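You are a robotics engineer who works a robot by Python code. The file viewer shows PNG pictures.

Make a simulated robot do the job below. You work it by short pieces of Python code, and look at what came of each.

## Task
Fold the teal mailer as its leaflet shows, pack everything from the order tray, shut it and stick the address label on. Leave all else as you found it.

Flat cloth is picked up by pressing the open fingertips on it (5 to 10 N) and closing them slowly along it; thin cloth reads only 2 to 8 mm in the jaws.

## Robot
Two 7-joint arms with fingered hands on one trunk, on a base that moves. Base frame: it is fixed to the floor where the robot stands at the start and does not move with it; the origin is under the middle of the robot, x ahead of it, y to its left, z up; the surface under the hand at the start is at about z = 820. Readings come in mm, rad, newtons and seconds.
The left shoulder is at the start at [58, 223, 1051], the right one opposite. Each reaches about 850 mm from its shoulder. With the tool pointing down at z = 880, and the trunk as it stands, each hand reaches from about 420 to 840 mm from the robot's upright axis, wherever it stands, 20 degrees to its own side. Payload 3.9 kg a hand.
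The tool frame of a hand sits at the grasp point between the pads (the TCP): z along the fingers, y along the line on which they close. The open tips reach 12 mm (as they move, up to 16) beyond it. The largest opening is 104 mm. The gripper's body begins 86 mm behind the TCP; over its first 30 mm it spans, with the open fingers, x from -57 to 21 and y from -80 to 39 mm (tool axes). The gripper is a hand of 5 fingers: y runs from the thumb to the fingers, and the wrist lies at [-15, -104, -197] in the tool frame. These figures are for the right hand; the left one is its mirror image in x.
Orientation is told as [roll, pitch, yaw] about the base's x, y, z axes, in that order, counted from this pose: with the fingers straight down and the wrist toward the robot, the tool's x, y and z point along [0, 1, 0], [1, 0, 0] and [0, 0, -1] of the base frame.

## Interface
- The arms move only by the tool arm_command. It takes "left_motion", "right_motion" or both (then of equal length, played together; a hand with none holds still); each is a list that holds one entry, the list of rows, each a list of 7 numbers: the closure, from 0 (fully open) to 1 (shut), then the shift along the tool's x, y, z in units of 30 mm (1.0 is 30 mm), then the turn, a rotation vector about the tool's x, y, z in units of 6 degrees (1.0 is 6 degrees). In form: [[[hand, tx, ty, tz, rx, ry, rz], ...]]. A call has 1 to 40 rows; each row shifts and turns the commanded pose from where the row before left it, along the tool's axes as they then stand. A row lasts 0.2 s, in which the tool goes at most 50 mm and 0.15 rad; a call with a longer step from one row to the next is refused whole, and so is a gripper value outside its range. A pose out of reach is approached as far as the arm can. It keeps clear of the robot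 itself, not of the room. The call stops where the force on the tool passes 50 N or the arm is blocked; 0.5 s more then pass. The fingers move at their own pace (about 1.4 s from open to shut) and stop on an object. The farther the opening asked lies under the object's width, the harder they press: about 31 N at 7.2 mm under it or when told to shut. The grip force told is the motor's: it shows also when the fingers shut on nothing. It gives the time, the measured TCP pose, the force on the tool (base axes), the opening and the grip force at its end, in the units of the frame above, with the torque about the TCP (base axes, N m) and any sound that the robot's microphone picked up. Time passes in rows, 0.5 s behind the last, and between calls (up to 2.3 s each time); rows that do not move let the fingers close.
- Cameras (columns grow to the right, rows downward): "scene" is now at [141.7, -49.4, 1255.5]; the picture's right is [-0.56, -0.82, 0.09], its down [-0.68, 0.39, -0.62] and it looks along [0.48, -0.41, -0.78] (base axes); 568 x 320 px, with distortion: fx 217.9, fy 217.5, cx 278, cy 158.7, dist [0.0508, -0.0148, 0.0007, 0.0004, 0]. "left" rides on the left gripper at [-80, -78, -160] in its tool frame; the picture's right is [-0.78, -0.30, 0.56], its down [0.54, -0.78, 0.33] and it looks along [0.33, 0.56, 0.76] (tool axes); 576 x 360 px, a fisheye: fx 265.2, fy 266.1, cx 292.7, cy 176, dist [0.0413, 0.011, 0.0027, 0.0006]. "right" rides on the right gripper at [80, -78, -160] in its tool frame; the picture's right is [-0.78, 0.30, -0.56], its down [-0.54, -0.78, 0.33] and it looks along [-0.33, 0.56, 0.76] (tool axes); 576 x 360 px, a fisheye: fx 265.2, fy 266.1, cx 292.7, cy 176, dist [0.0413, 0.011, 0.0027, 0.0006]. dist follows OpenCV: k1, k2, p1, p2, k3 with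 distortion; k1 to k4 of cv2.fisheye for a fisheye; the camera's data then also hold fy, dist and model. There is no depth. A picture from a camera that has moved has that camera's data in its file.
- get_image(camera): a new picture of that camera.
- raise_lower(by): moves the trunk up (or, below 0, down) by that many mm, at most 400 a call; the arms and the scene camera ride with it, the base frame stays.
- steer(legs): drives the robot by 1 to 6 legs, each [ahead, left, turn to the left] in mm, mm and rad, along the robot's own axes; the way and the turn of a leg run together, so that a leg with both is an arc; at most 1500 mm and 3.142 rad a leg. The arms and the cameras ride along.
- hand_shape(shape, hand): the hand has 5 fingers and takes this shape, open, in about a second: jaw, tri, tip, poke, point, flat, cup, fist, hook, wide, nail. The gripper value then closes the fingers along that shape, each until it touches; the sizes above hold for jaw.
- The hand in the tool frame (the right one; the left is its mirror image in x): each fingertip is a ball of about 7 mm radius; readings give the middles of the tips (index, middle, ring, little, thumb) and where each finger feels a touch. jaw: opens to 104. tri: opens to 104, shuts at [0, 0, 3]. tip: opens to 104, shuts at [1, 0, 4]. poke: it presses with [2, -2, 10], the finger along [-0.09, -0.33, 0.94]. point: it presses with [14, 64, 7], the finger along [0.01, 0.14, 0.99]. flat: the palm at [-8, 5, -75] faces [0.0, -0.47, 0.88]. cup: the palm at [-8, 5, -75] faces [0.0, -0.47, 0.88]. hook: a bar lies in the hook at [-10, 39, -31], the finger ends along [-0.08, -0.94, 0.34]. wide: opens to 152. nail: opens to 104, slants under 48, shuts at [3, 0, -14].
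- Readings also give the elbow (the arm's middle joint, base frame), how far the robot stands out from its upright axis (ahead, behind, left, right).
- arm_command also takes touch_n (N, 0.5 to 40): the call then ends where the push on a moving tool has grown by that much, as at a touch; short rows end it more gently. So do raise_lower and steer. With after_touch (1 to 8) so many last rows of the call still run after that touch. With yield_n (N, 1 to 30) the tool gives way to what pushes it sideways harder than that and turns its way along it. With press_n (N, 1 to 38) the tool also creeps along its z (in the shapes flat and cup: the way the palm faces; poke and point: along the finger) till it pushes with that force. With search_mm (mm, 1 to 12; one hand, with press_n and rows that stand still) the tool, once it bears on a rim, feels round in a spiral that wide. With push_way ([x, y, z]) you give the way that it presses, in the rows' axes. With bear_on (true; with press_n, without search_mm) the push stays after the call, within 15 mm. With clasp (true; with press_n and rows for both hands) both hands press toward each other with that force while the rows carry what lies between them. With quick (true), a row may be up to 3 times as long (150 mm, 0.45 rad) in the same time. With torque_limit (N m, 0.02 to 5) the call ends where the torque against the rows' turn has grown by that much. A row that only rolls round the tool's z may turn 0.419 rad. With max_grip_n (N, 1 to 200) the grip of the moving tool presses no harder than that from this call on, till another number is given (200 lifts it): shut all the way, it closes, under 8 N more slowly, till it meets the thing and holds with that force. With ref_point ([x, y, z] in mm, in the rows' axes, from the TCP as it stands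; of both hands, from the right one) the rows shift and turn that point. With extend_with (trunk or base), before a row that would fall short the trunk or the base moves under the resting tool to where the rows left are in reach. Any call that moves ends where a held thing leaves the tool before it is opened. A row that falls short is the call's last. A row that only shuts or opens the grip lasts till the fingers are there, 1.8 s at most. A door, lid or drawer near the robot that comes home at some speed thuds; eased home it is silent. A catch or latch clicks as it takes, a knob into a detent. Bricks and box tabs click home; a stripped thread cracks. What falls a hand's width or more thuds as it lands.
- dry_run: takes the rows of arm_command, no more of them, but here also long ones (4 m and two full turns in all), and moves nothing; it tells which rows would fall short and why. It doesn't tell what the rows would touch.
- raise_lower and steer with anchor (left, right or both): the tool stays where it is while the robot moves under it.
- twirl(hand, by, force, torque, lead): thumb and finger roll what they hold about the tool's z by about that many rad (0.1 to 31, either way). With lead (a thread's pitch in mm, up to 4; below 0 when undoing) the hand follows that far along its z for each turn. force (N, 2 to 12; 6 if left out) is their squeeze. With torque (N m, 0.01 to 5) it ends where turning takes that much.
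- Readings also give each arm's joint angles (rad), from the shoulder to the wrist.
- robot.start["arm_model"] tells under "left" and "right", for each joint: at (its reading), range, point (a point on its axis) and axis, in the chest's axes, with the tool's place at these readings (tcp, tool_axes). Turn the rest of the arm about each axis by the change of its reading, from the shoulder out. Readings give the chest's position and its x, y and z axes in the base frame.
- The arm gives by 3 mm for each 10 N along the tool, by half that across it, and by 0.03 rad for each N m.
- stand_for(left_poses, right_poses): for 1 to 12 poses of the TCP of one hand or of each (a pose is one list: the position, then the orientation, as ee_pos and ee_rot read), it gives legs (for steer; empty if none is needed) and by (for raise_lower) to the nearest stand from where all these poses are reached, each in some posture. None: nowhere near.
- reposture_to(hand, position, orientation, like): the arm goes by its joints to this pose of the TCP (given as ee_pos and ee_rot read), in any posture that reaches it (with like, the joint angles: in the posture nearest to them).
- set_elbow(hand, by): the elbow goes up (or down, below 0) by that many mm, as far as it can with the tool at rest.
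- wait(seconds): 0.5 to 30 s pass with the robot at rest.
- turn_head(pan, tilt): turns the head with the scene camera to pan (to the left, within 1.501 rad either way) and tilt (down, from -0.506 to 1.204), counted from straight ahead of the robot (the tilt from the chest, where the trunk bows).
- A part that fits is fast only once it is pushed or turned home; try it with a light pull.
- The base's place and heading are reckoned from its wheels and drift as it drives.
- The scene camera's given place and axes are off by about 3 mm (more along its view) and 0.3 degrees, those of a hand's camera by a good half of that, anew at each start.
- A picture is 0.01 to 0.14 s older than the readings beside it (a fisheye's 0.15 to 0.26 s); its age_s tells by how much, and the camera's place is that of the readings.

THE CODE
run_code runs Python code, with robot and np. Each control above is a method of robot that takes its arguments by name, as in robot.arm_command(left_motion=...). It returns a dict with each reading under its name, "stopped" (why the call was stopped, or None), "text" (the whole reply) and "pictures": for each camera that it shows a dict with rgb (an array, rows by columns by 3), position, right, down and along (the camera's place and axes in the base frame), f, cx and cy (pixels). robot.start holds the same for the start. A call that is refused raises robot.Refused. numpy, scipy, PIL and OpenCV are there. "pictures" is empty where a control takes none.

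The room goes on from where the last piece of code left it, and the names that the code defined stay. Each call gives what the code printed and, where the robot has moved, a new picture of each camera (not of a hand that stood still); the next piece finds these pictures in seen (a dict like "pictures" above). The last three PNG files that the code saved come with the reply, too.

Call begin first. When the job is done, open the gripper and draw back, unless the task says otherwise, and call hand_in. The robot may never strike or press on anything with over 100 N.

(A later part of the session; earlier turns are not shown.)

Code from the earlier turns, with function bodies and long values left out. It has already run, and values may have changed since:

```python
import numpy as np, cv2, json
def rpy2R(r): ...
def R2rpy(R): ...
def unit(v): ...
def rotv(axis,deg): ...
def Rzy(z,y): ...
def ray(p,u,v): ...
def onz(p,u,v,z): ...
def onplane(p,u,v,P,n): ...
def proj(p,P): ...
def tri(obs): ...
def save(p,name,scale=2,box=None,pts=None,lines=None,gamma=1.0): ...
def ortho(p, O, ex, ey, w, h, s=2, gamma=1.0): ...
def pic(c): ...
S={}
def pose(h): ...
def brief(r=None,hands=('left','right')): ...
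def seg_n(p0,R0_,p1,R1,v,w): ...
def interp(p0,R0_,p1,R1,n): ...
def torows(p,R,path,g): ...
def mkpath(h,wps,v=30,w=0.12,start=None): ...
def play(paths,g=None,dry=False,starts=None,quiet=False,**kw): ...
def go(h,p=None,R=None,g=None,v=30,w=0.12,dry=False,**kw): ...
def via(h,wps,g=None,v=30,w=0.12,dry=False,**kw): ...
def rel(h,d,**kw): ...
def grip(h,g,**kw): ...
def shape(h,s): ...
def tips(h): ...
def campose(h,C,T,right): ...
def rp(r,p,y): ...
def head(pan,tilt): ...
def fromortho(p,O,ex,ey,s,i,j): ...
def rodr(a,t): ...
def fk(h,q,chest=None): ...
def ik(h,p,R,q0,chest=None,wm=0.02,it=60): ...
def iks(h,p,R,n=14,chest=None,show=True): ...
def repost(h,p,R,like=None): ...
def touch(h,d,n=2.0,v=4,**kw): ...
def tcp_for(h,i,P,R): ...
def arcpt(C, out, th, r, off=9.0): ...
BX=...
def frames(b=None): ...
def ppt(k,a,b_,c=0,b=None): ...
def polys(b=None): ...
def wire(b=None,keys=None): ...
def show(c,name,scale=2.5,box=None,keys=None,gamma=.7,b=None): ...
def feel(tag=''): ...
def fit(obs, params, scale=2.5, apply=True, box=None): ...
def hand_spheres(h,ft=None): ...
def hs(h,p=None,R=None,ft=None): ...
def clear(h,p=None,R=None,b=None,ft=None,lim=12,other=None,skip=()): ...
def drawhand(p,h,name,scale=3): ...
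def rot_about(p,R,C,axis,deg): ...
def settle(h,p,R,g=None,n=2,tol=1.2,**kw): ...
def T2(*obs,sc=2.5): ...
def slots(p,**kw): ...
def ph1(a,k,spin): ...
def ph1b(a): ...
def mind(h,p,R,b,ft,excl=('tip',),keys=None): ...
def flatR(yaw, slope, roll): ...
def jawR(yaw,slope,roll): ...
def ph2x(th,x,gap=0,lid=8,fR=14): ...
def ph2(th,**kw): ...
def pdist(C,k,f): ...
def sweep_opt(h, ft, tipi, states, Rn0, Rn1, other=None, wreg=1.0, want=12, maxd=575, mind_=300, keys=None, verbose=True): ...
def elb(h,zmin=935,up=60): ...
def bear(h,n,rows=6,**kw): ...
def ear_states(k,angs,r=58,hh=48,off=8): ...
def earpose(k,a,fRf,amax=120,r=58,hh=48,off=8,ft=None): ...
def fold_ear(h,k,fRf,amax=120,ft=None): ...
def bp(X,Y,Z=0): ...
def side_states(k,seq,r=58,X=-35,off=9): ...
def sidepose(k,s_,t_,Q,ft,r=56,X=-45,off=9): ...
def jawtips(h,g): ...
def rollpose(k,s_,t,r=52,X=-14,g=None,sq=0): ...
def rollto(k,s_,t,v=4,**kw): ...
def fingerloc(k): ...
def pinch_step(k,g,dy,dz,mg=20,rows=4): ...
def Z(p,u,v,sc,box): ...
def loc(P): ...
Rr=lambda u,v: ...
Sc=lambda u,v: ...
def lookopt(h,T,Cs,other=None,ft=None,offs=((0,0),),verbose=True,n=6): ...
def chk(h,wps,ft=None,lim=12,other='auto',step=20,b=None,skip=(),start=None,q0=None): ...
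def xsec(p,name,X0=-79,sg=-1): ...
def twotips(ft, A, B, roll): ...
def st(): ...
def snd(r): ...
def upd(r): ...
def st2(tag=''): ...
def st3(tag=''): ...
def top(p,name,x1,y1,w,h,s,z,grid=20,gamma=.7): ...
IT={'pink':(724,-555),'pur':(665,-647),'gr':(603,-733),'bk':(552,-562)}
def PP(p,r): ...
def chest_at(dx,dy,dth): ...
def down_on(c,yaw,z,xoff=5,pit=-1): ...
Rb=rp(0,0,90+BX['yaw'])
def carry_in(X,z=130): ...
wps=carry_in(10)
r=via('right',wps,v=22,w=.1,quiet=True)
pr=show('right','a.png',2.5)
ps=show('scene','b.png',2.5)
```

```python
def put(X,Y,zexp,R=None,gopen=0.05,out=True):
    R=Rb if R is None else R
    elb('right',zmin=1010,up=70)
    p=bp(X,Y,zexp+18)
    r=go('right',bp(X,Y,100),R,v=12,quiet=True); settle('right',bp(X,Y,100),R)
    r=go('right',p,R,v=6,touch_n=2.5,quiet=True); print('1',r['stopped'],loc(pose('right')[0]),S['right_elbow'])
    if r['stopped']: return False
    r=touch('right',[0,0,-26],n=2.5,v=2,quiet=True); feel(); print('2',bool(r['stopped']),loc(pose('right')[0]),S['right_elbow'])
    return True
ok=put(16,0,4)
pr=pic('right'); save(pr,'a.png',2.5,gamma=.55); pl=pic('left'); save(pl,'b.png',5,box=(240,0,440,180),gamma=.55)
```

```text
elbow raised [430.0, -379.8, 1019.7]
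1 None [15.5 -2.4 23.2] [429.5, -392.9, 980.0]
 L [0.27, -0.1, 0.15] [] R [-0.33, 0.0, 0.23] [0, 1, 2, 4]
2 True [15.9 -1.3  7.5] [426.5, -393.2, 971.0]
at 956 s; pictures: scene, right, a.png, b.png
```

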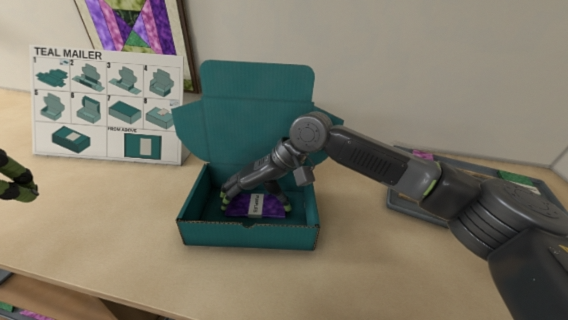

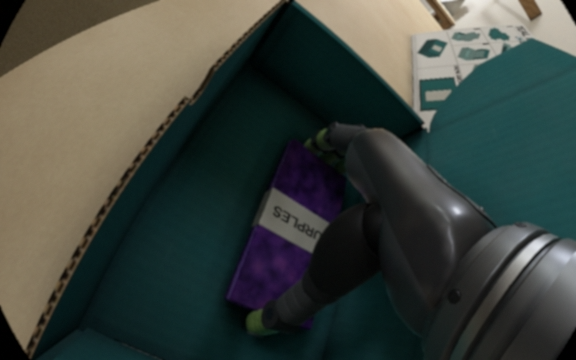

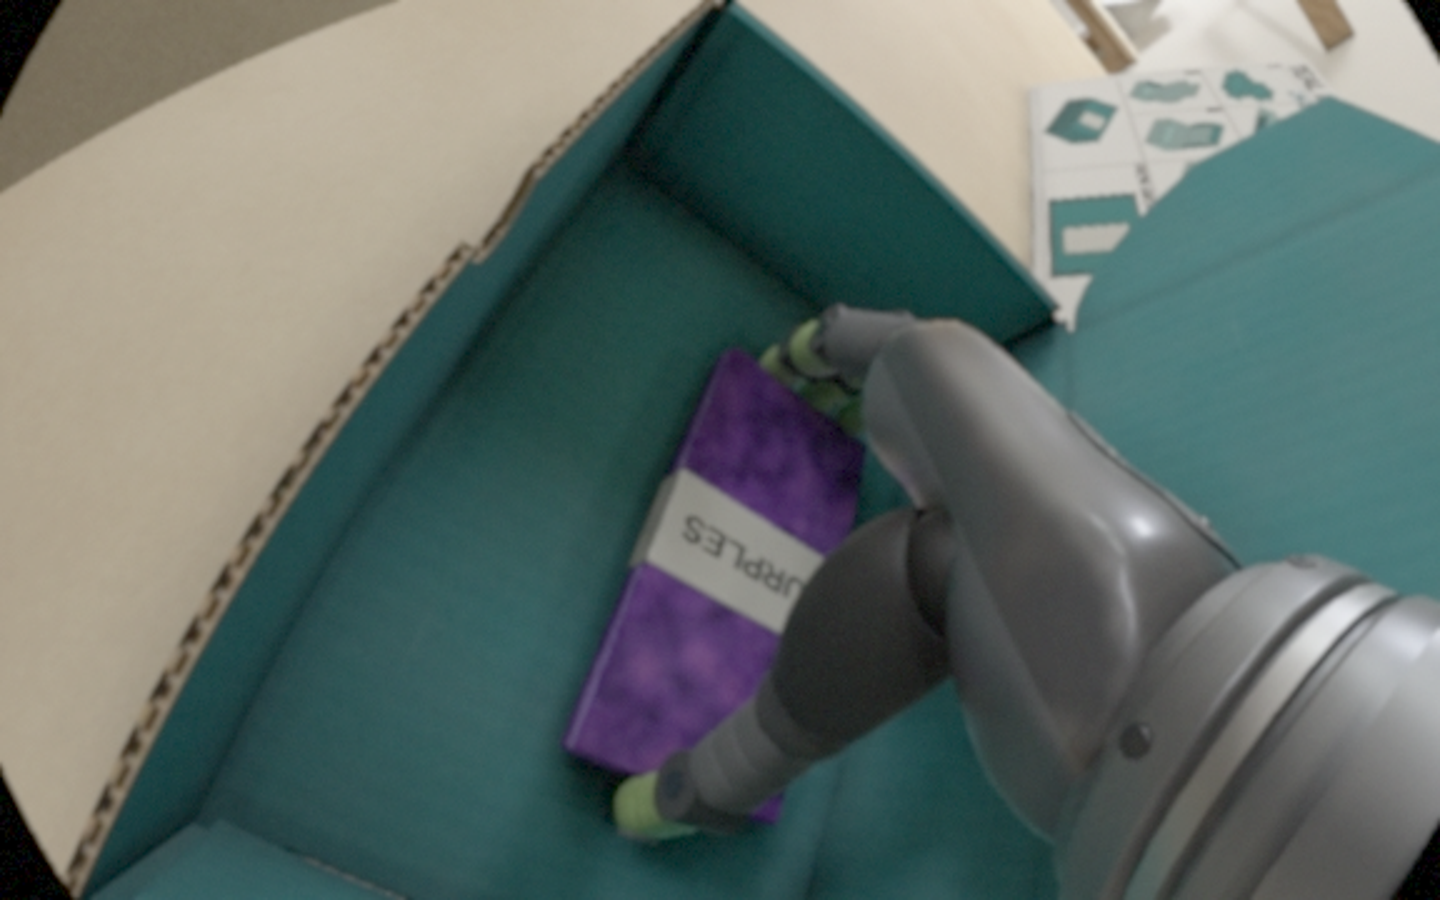

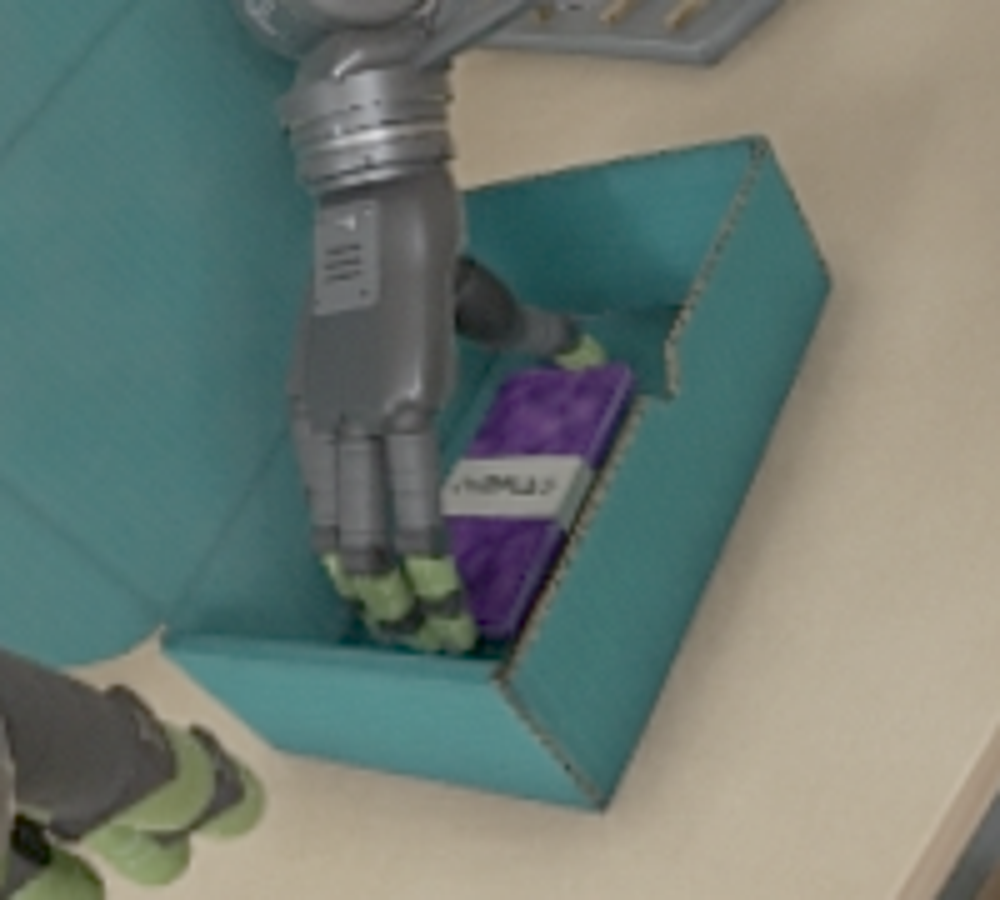

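```python
def release_out(g=0.06,R=None):
    R=Rb if R is None else R
    play({'right':[pose('right')]*4},g={'right':g},quiet=True); feel()
    rel('right',[0,0,25],v=6,quiet=True)
    p=pose('right')[0]; l=loc(p); go('right',bp(l[0],l[1],125),R,v=15,quiet=True)
def to_tray(c,yaw):
    wps=[(bp(-35,-170,150),rp(0,0,60)),([560,-400,965],rp(0,0,5)),(np.array([*c,915]),rp(0,-1,yaw))]
    r=via('right',wps,v=28,w=.12,quiet=True); print(r['stopped'],S['right_elbow']); elb('right',zmin=975,up=40)
release_out()
pr=pic('right'); save(pr,'a.png',2.5,gamma=.55)
to_tray(IT['pink'],-34.2)
pg,Rg=down_on(IT['pink'],-34.2,836.5)
pr=pic('right'); save(pr,'b.png',2.5,gamma=.6)
```

```text
L [0.02, 0.02, 0.03] [] R [-0.01, 0.05, 0.12] []
None [335.2, -505.5, 1021.1]
stopped None
 L [0.2, -0.2, -0.13] [] R [0.16, -0.15, 0.0] []
[ 730.  -556.3  839. ] [ 730.1 -556.2  836.5] [331.2, -507.8, 992.3]
at 973 s; pictures: scene, right, a.png, b.png
```

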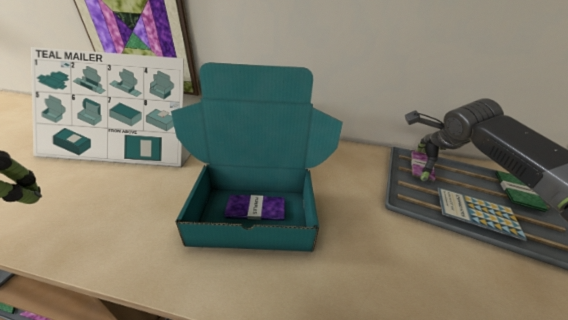

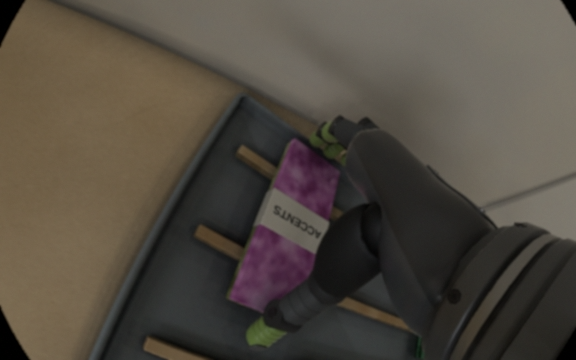

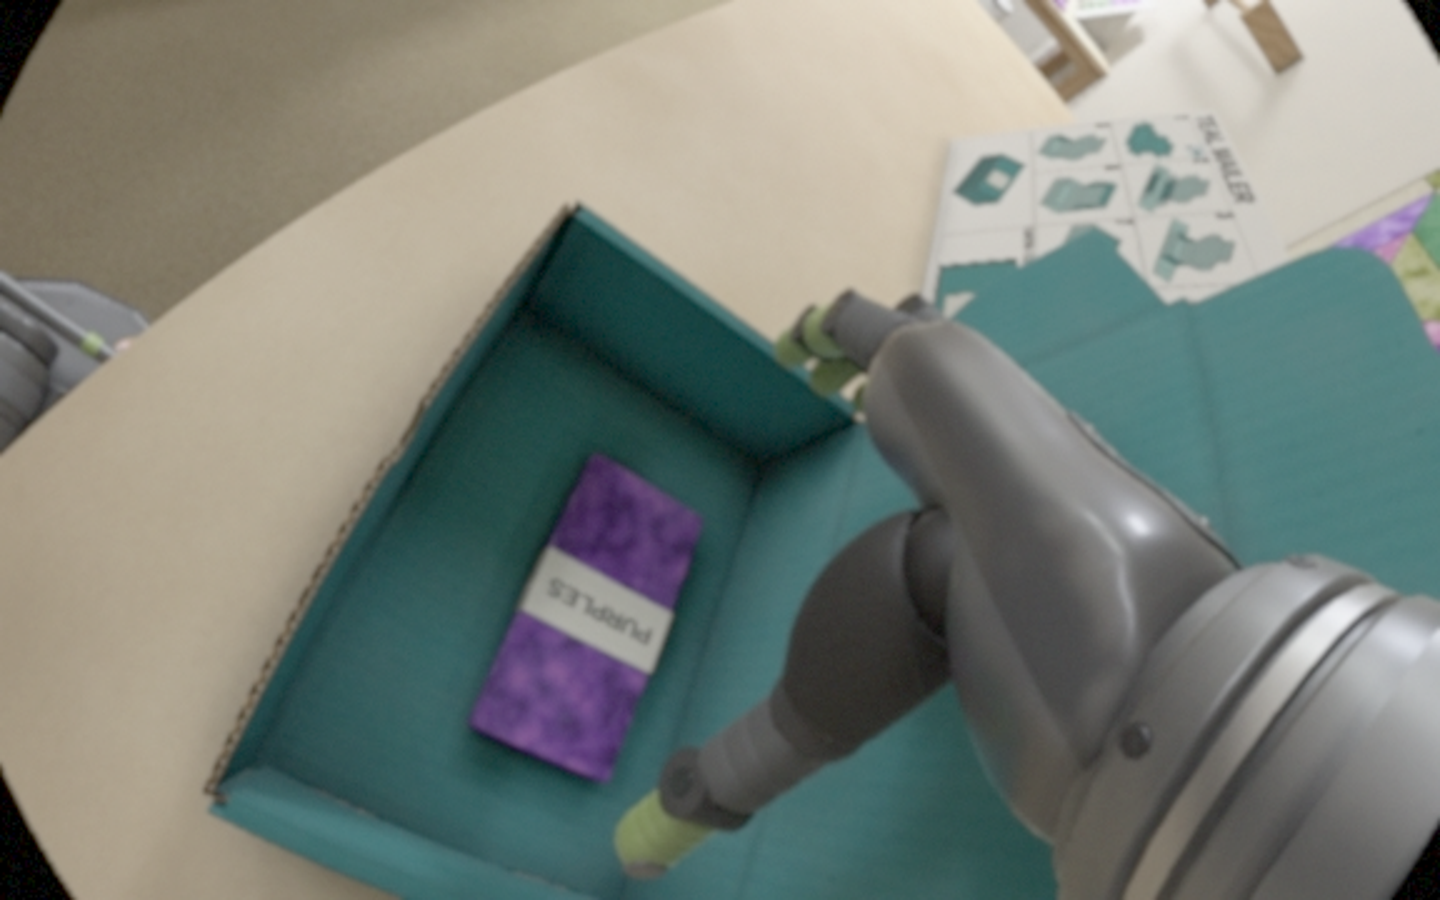

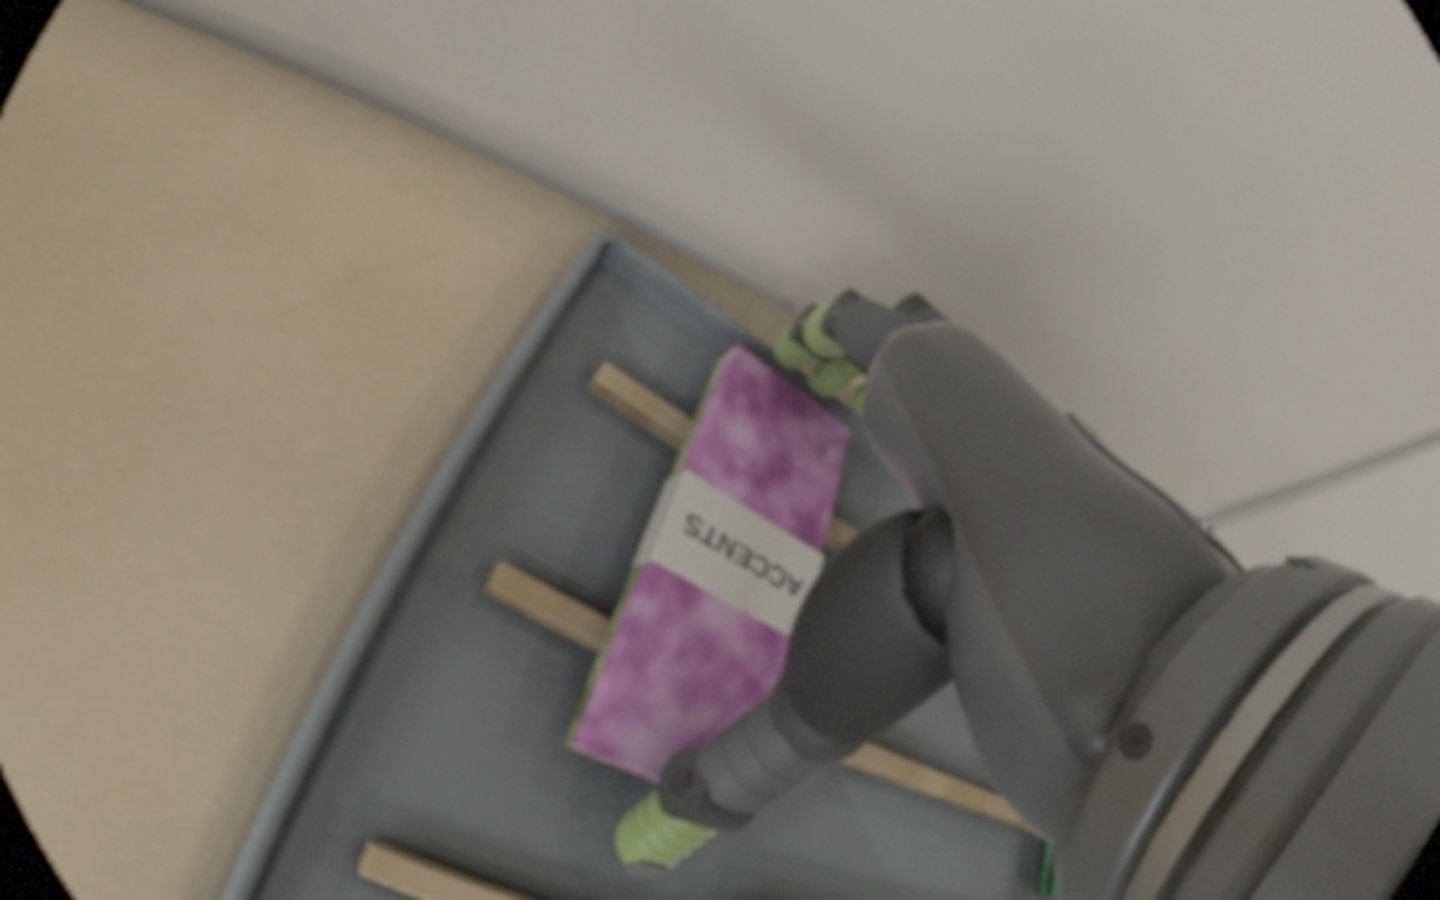

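```python
def grab(dz,g=0.3,mg=10,up=40):
    r=touch('right',[0,0,dz],n=3,v=2,quiet=True); print(pose('right')[0])
    play({'right':[pose('right')]*4},g={'right':g},max_grip_n=mg,quiet=True); feel(); print(S['right_width'],S['right_grasp_force'],S['right_touch'])
    r=rel('right',[0,0,up],v=6,quiet=True); print(r['stopped']); feel(); print(S['right_width'],S['right_grasp_force'])
    return (not r['stopped']) and S['right_grasp_force']>5
if grab(-3):
    pr=pic('right'); save(pr,'a.png',2,gamma=.6)
    r=via('right',carry_in(-35),v=22,w=.1,quiet=True); print(r['stopped'])
    if not r['stopped']: put(-42.5,0,5)
pr=pic('right'); save(pr,'b.png',2.5,gamma=.55)
```

```text
[ 730.8 -557.2  833.5]
 L [-0.29, -0.25, -0.09] [] R [0.72, 0.47, 4.22] [0, 1, 2, 4]
128.4 9.9 [[5.9, 67.1, -6.9], [-10.9, 66.8, -4.4], [-28.2, 67.0, -7.0], None, [0.4, -67.1, -8.8]]
None
 L [-0.05, -0.25, -0.03] [] R [-0.29, 0.29, -0.46] [0, 1, 2, 4]
128.3 9.5
None
1 None [-44.6   0.8  22.9] [417.6, -410.9, 985.2]
 L [-0.04, 0.17, 0.22] [] R [0.96, -0.17, 1.6] [0, 1, 2, 4]
2 True [-43.6  -0.7   7.9] [417.2, -412.0, 975.4]
at 994 s; pictures: scene, right, a.png, b.png
```

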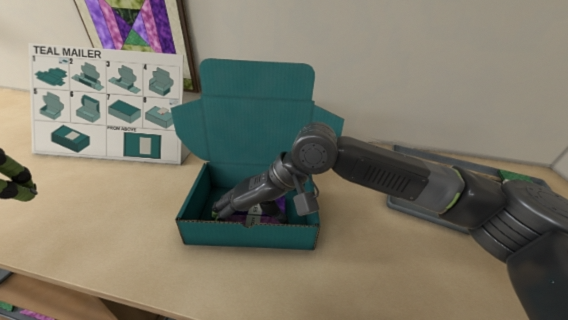

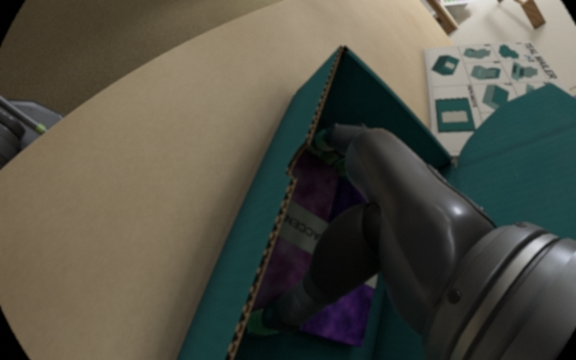

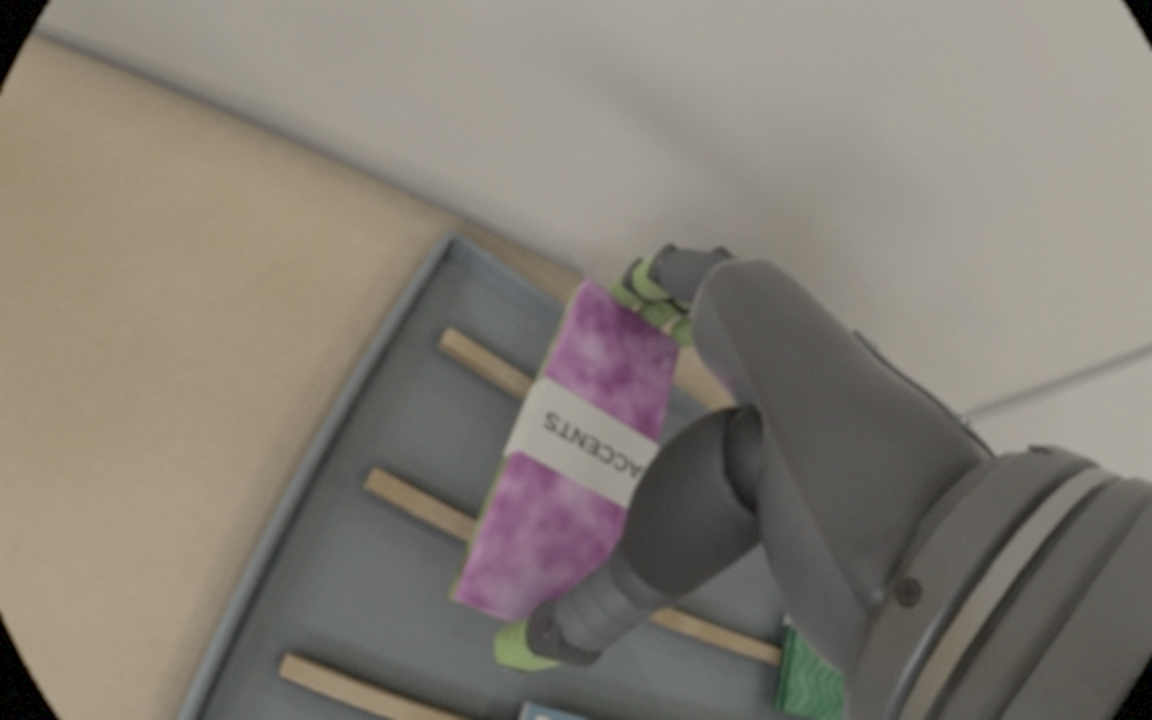

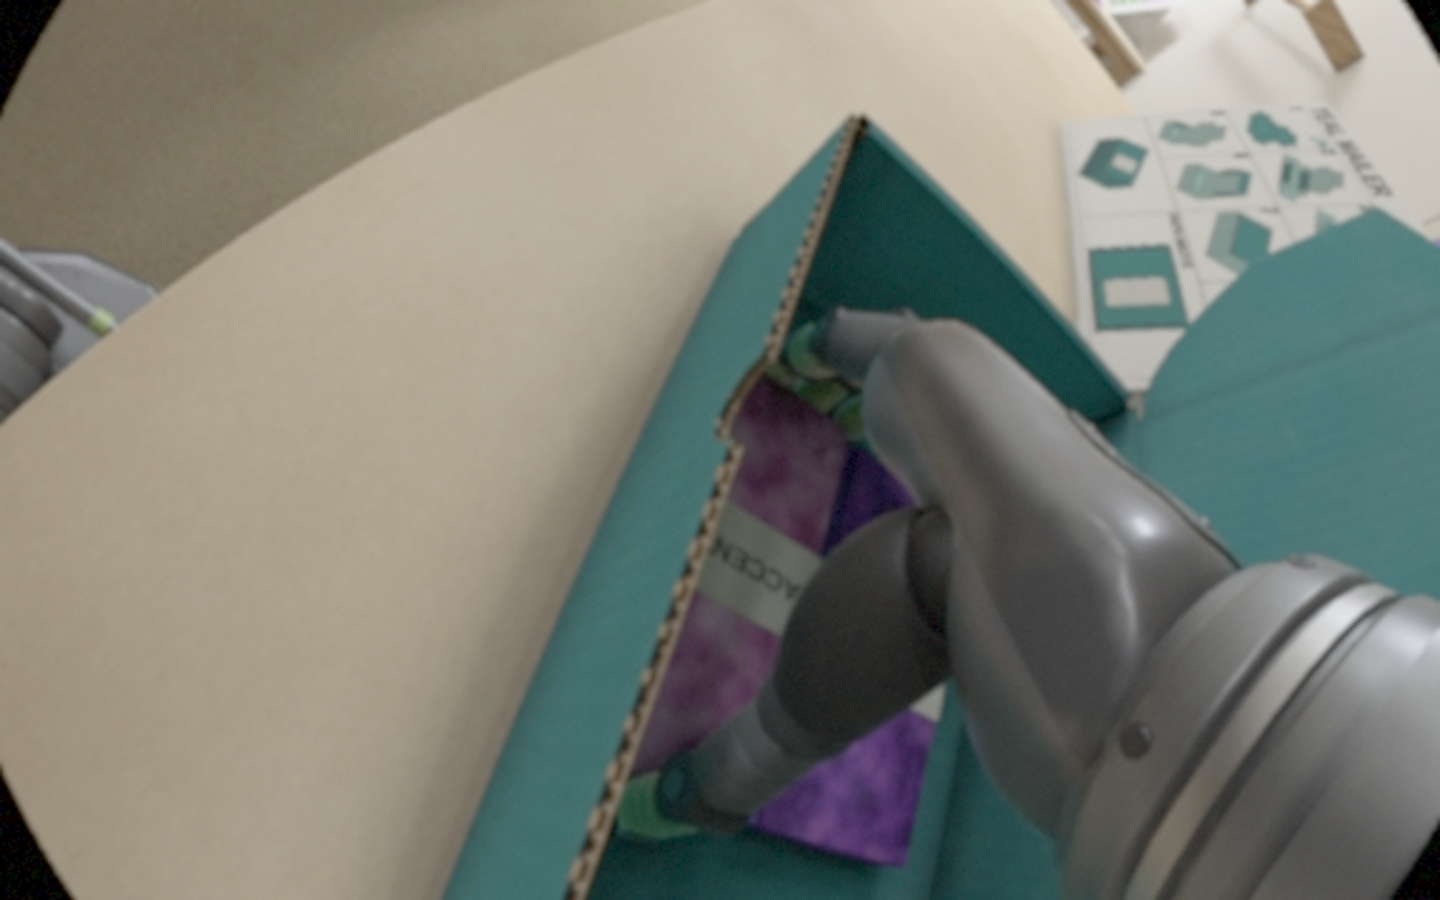

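```python
Xb=frames()['floor'][1]
rel('right',[0,0,1.5],v=2,quiet=True); r=rel('right',Xb*12,v=3,touch_n=2.5,quiet=True); print(r['stopped'],loc(pose('right')[0]))
release_out()
pr=show('right','a.png',2.5,keys=['floor'])
IT['bk']=(553.5,-565.5)
to_tray(IT['bk'],-33.5); grip('right',0.26,quiet=True); settle('right',np.array([*IT['bk'],905]),rp(0,-1,-33.5)); feel(); print(S['right_width'],S['right_fingertips'],S['right_elbow'])
prF=pic('right'); save(prF,'b.png',2.5,gamma=.7); top(prF,'c.png',700,-440,380,270,3,841,grid=20)
```

```text
None [-31.3  -0.4   9.7]
 L [0.27, 0.11, 0.14] [] R [0.16, -0.35, -0.01] []
None [174.9, -572.3, 998.5]
 L [-0.07, 0.06, 0.02] [] R [-0.07, -0.13, 0.1] []
113.4 [[5.9, 63.0, -0.2], [-11.6, 62.4, 1.5], [-26.7, 63.3, -1.7], [-43.0, 58.6, -20.5], [0.4, -62.9, -1.5]] [174.3, -574.2, 994.5]
at 1010 s; pictures: scene, right, a.png, b.png, c.png
```

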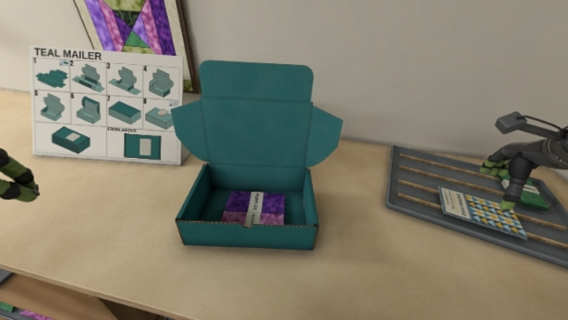

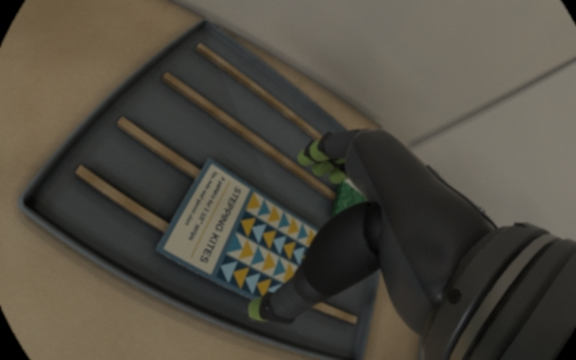

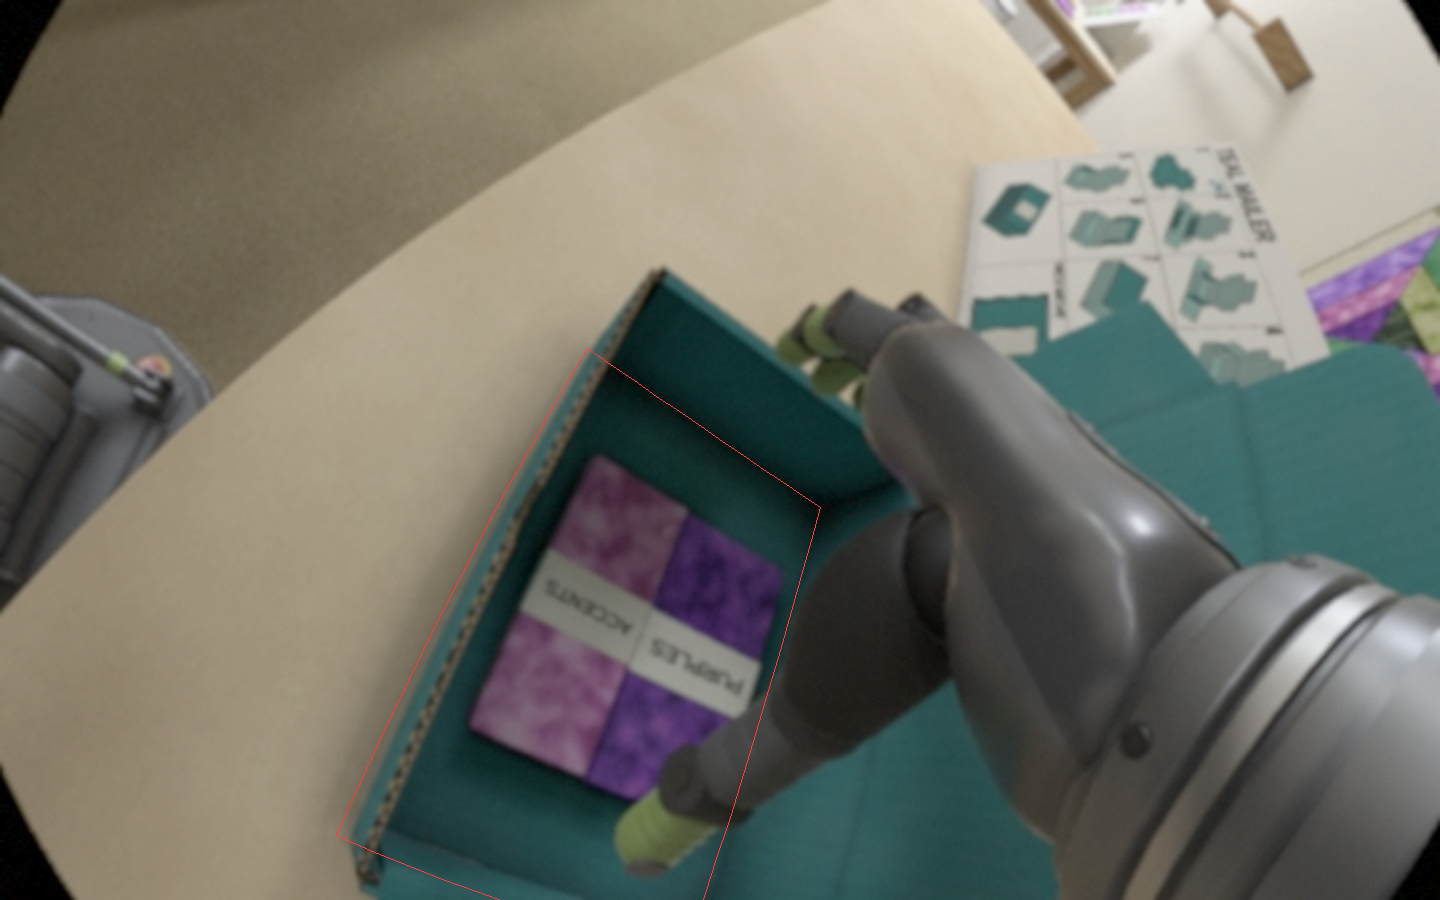

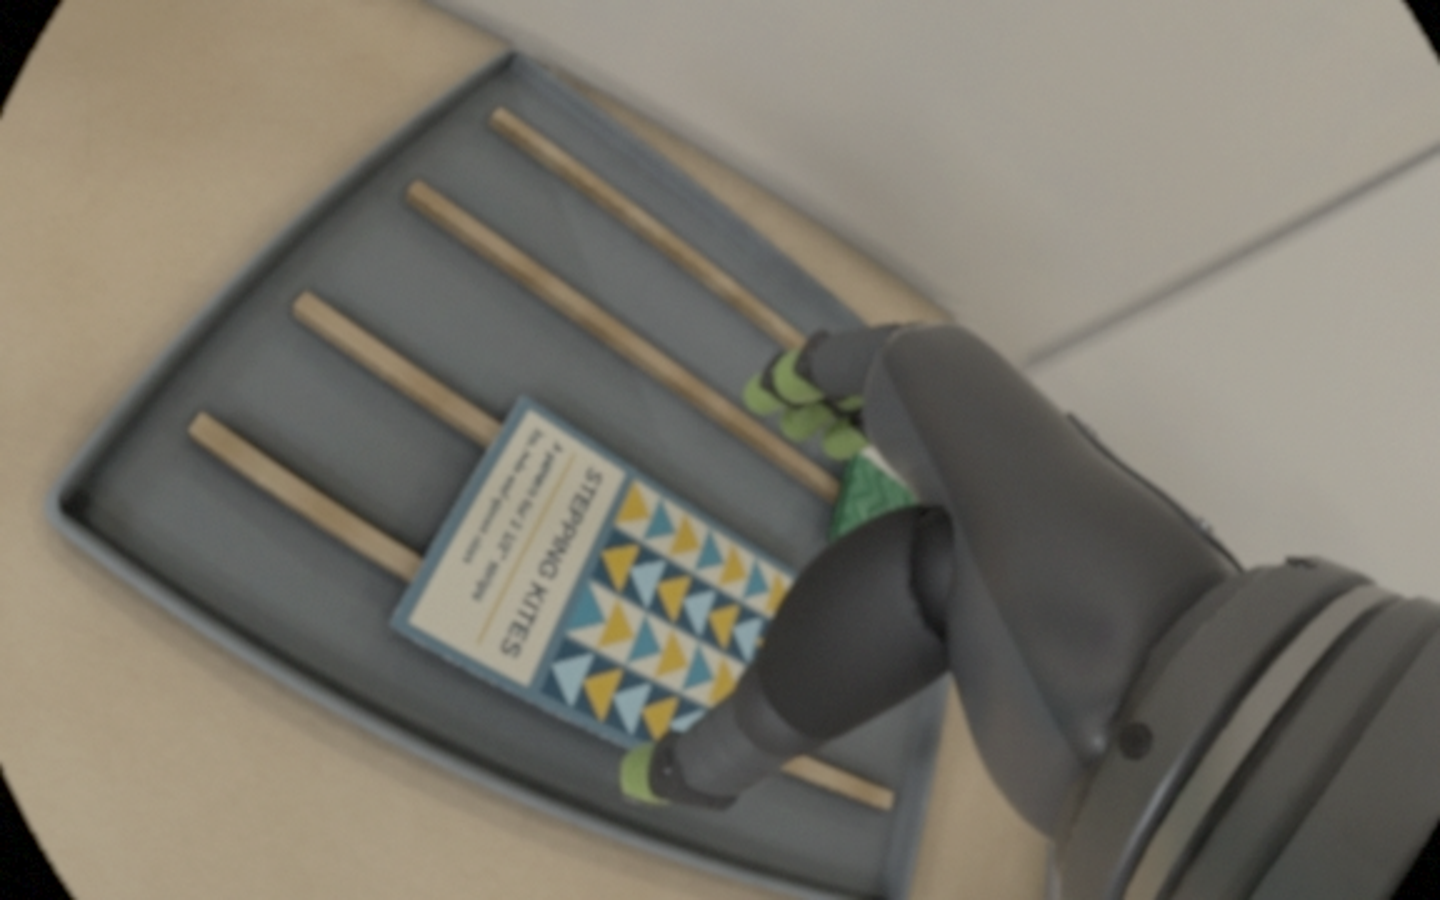

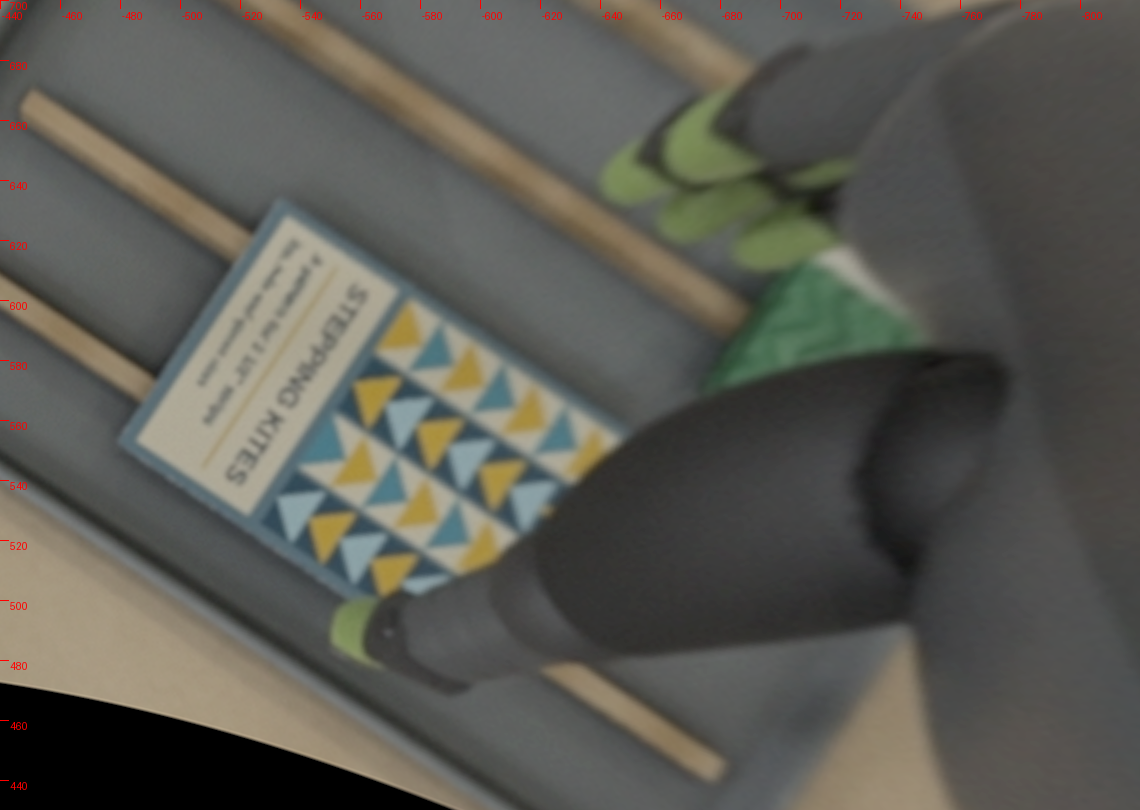

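```python
IT['bk']=(554,-565.7)
upd(robot.set_elbow(hand='right',by=70)); print(S['right_elbow'])
grip('right',0.305,quiet=True); feel(); print(S['right_width'],S['right_fingertips'])
pg,Rg=down_on(IT['bk'],-34,841,xoff=3,pit=-0.7)
print(tips('right').round(1))
pr=pic('right'); save(pr,'a.png',2.5,gamma=.6); ps=pic('scene'); save(ps,'b.png',7,box=(420,140,568,260),gamma=.7)
```

```text
[169.9, -573.8, 1009.4]
 L [-0.16, 0.17, 0.17] [] R [0.15, 0.43, 0.14] []
98.7 [[5.8, 59.3, 2.3], [-11.0, 59.7, 2.7], [-26.5, 61.4, 0.2], [-43.1, 57.1, -18.7], [0.3, -60.1, 1.4]]
stopped None
 L [-0.44, -0.26, 0.07] [] R [0.0, 0.47, -0.09] []
[ 555.3 -562.2  840.7] [ 555.7 -563.2  841. ] [161.5, -573.6, 998.9]
[[ 607.8 -590.4  839. ]
 [ 598.8 -604.6  838.5]
 [ 590.1 -617.7  841. ]
 [ 578.5 -629.3  859.8]
 [ 505.6 -528.5  838.8]]
at 1020 s; pictures: scene, right, a.png, b.png
```

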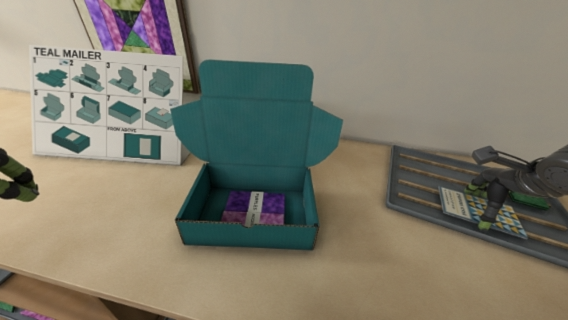

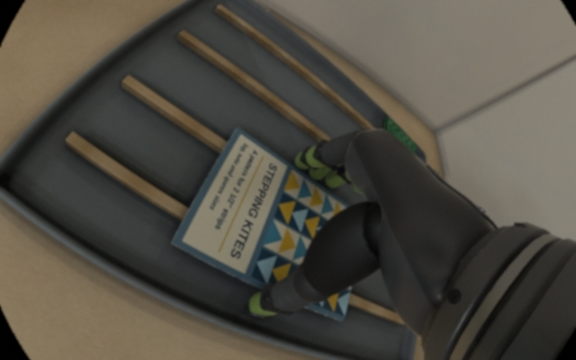

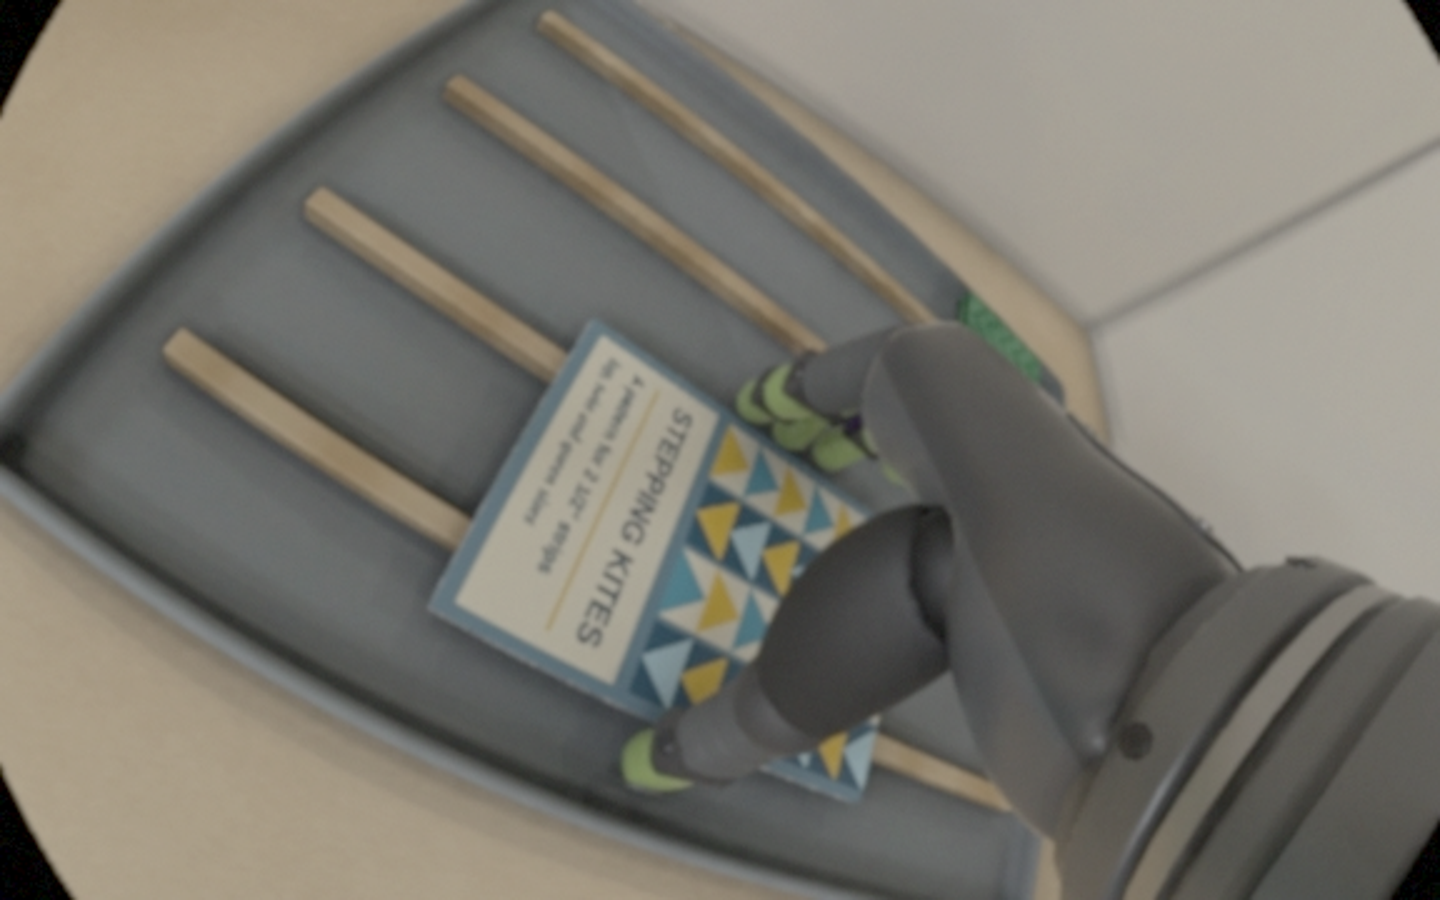

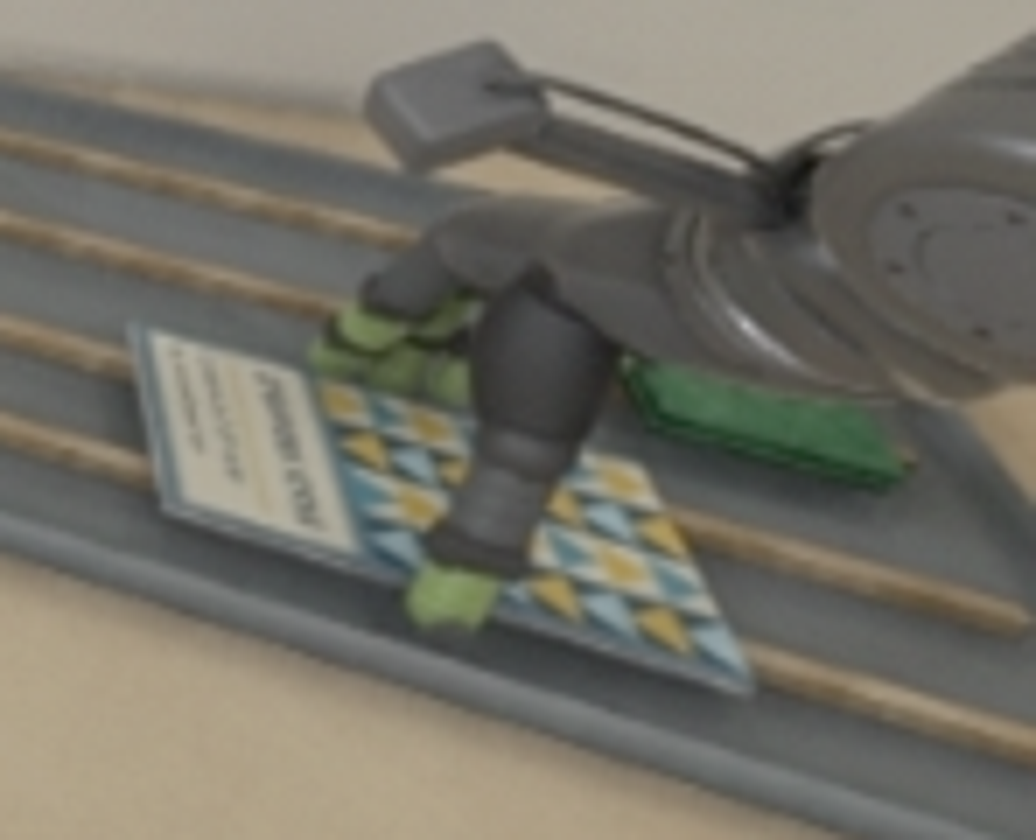

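```python
ok=grab(-3,g=0.5,mg=8,up=30); print(ok,S['right_fingertips'])
pr=pic('right'); save(pr,'a.png',2.5,gamma=.6); ps=pic('scene'); save(ps,'b.png',7,box=(420,130,568,250),gamma=.7)
```

```text
[ 555.3 -563.   838. ]
 L [-0.04, -0.24, 0.24] [] R [-0.37, 0.23, 2.16] [0, 1, 2, 4]
94.6 8.2 [[5.9, 52.2, 3.0], [-10.6, 51.6, 4.0], [-27.7, 51.7, 2.0], None, [-0.4, -49.0, 1.2]]
None
 L [-0.08, -0.01, 0.31] [] R [-0.08, 0.22, -0.21] [0, 1, 2, 4]
94.4 8.5
True [[6.0, 56.7, 2.0], [-10.9, 56.8, 3.7], [-25.9, 55.1, 0.5], [-42.9, 49.7, -14.7], [0.6, -54.0, 1.7]]
at 1027 s; pictures: scene, right, a.png, b.png
```

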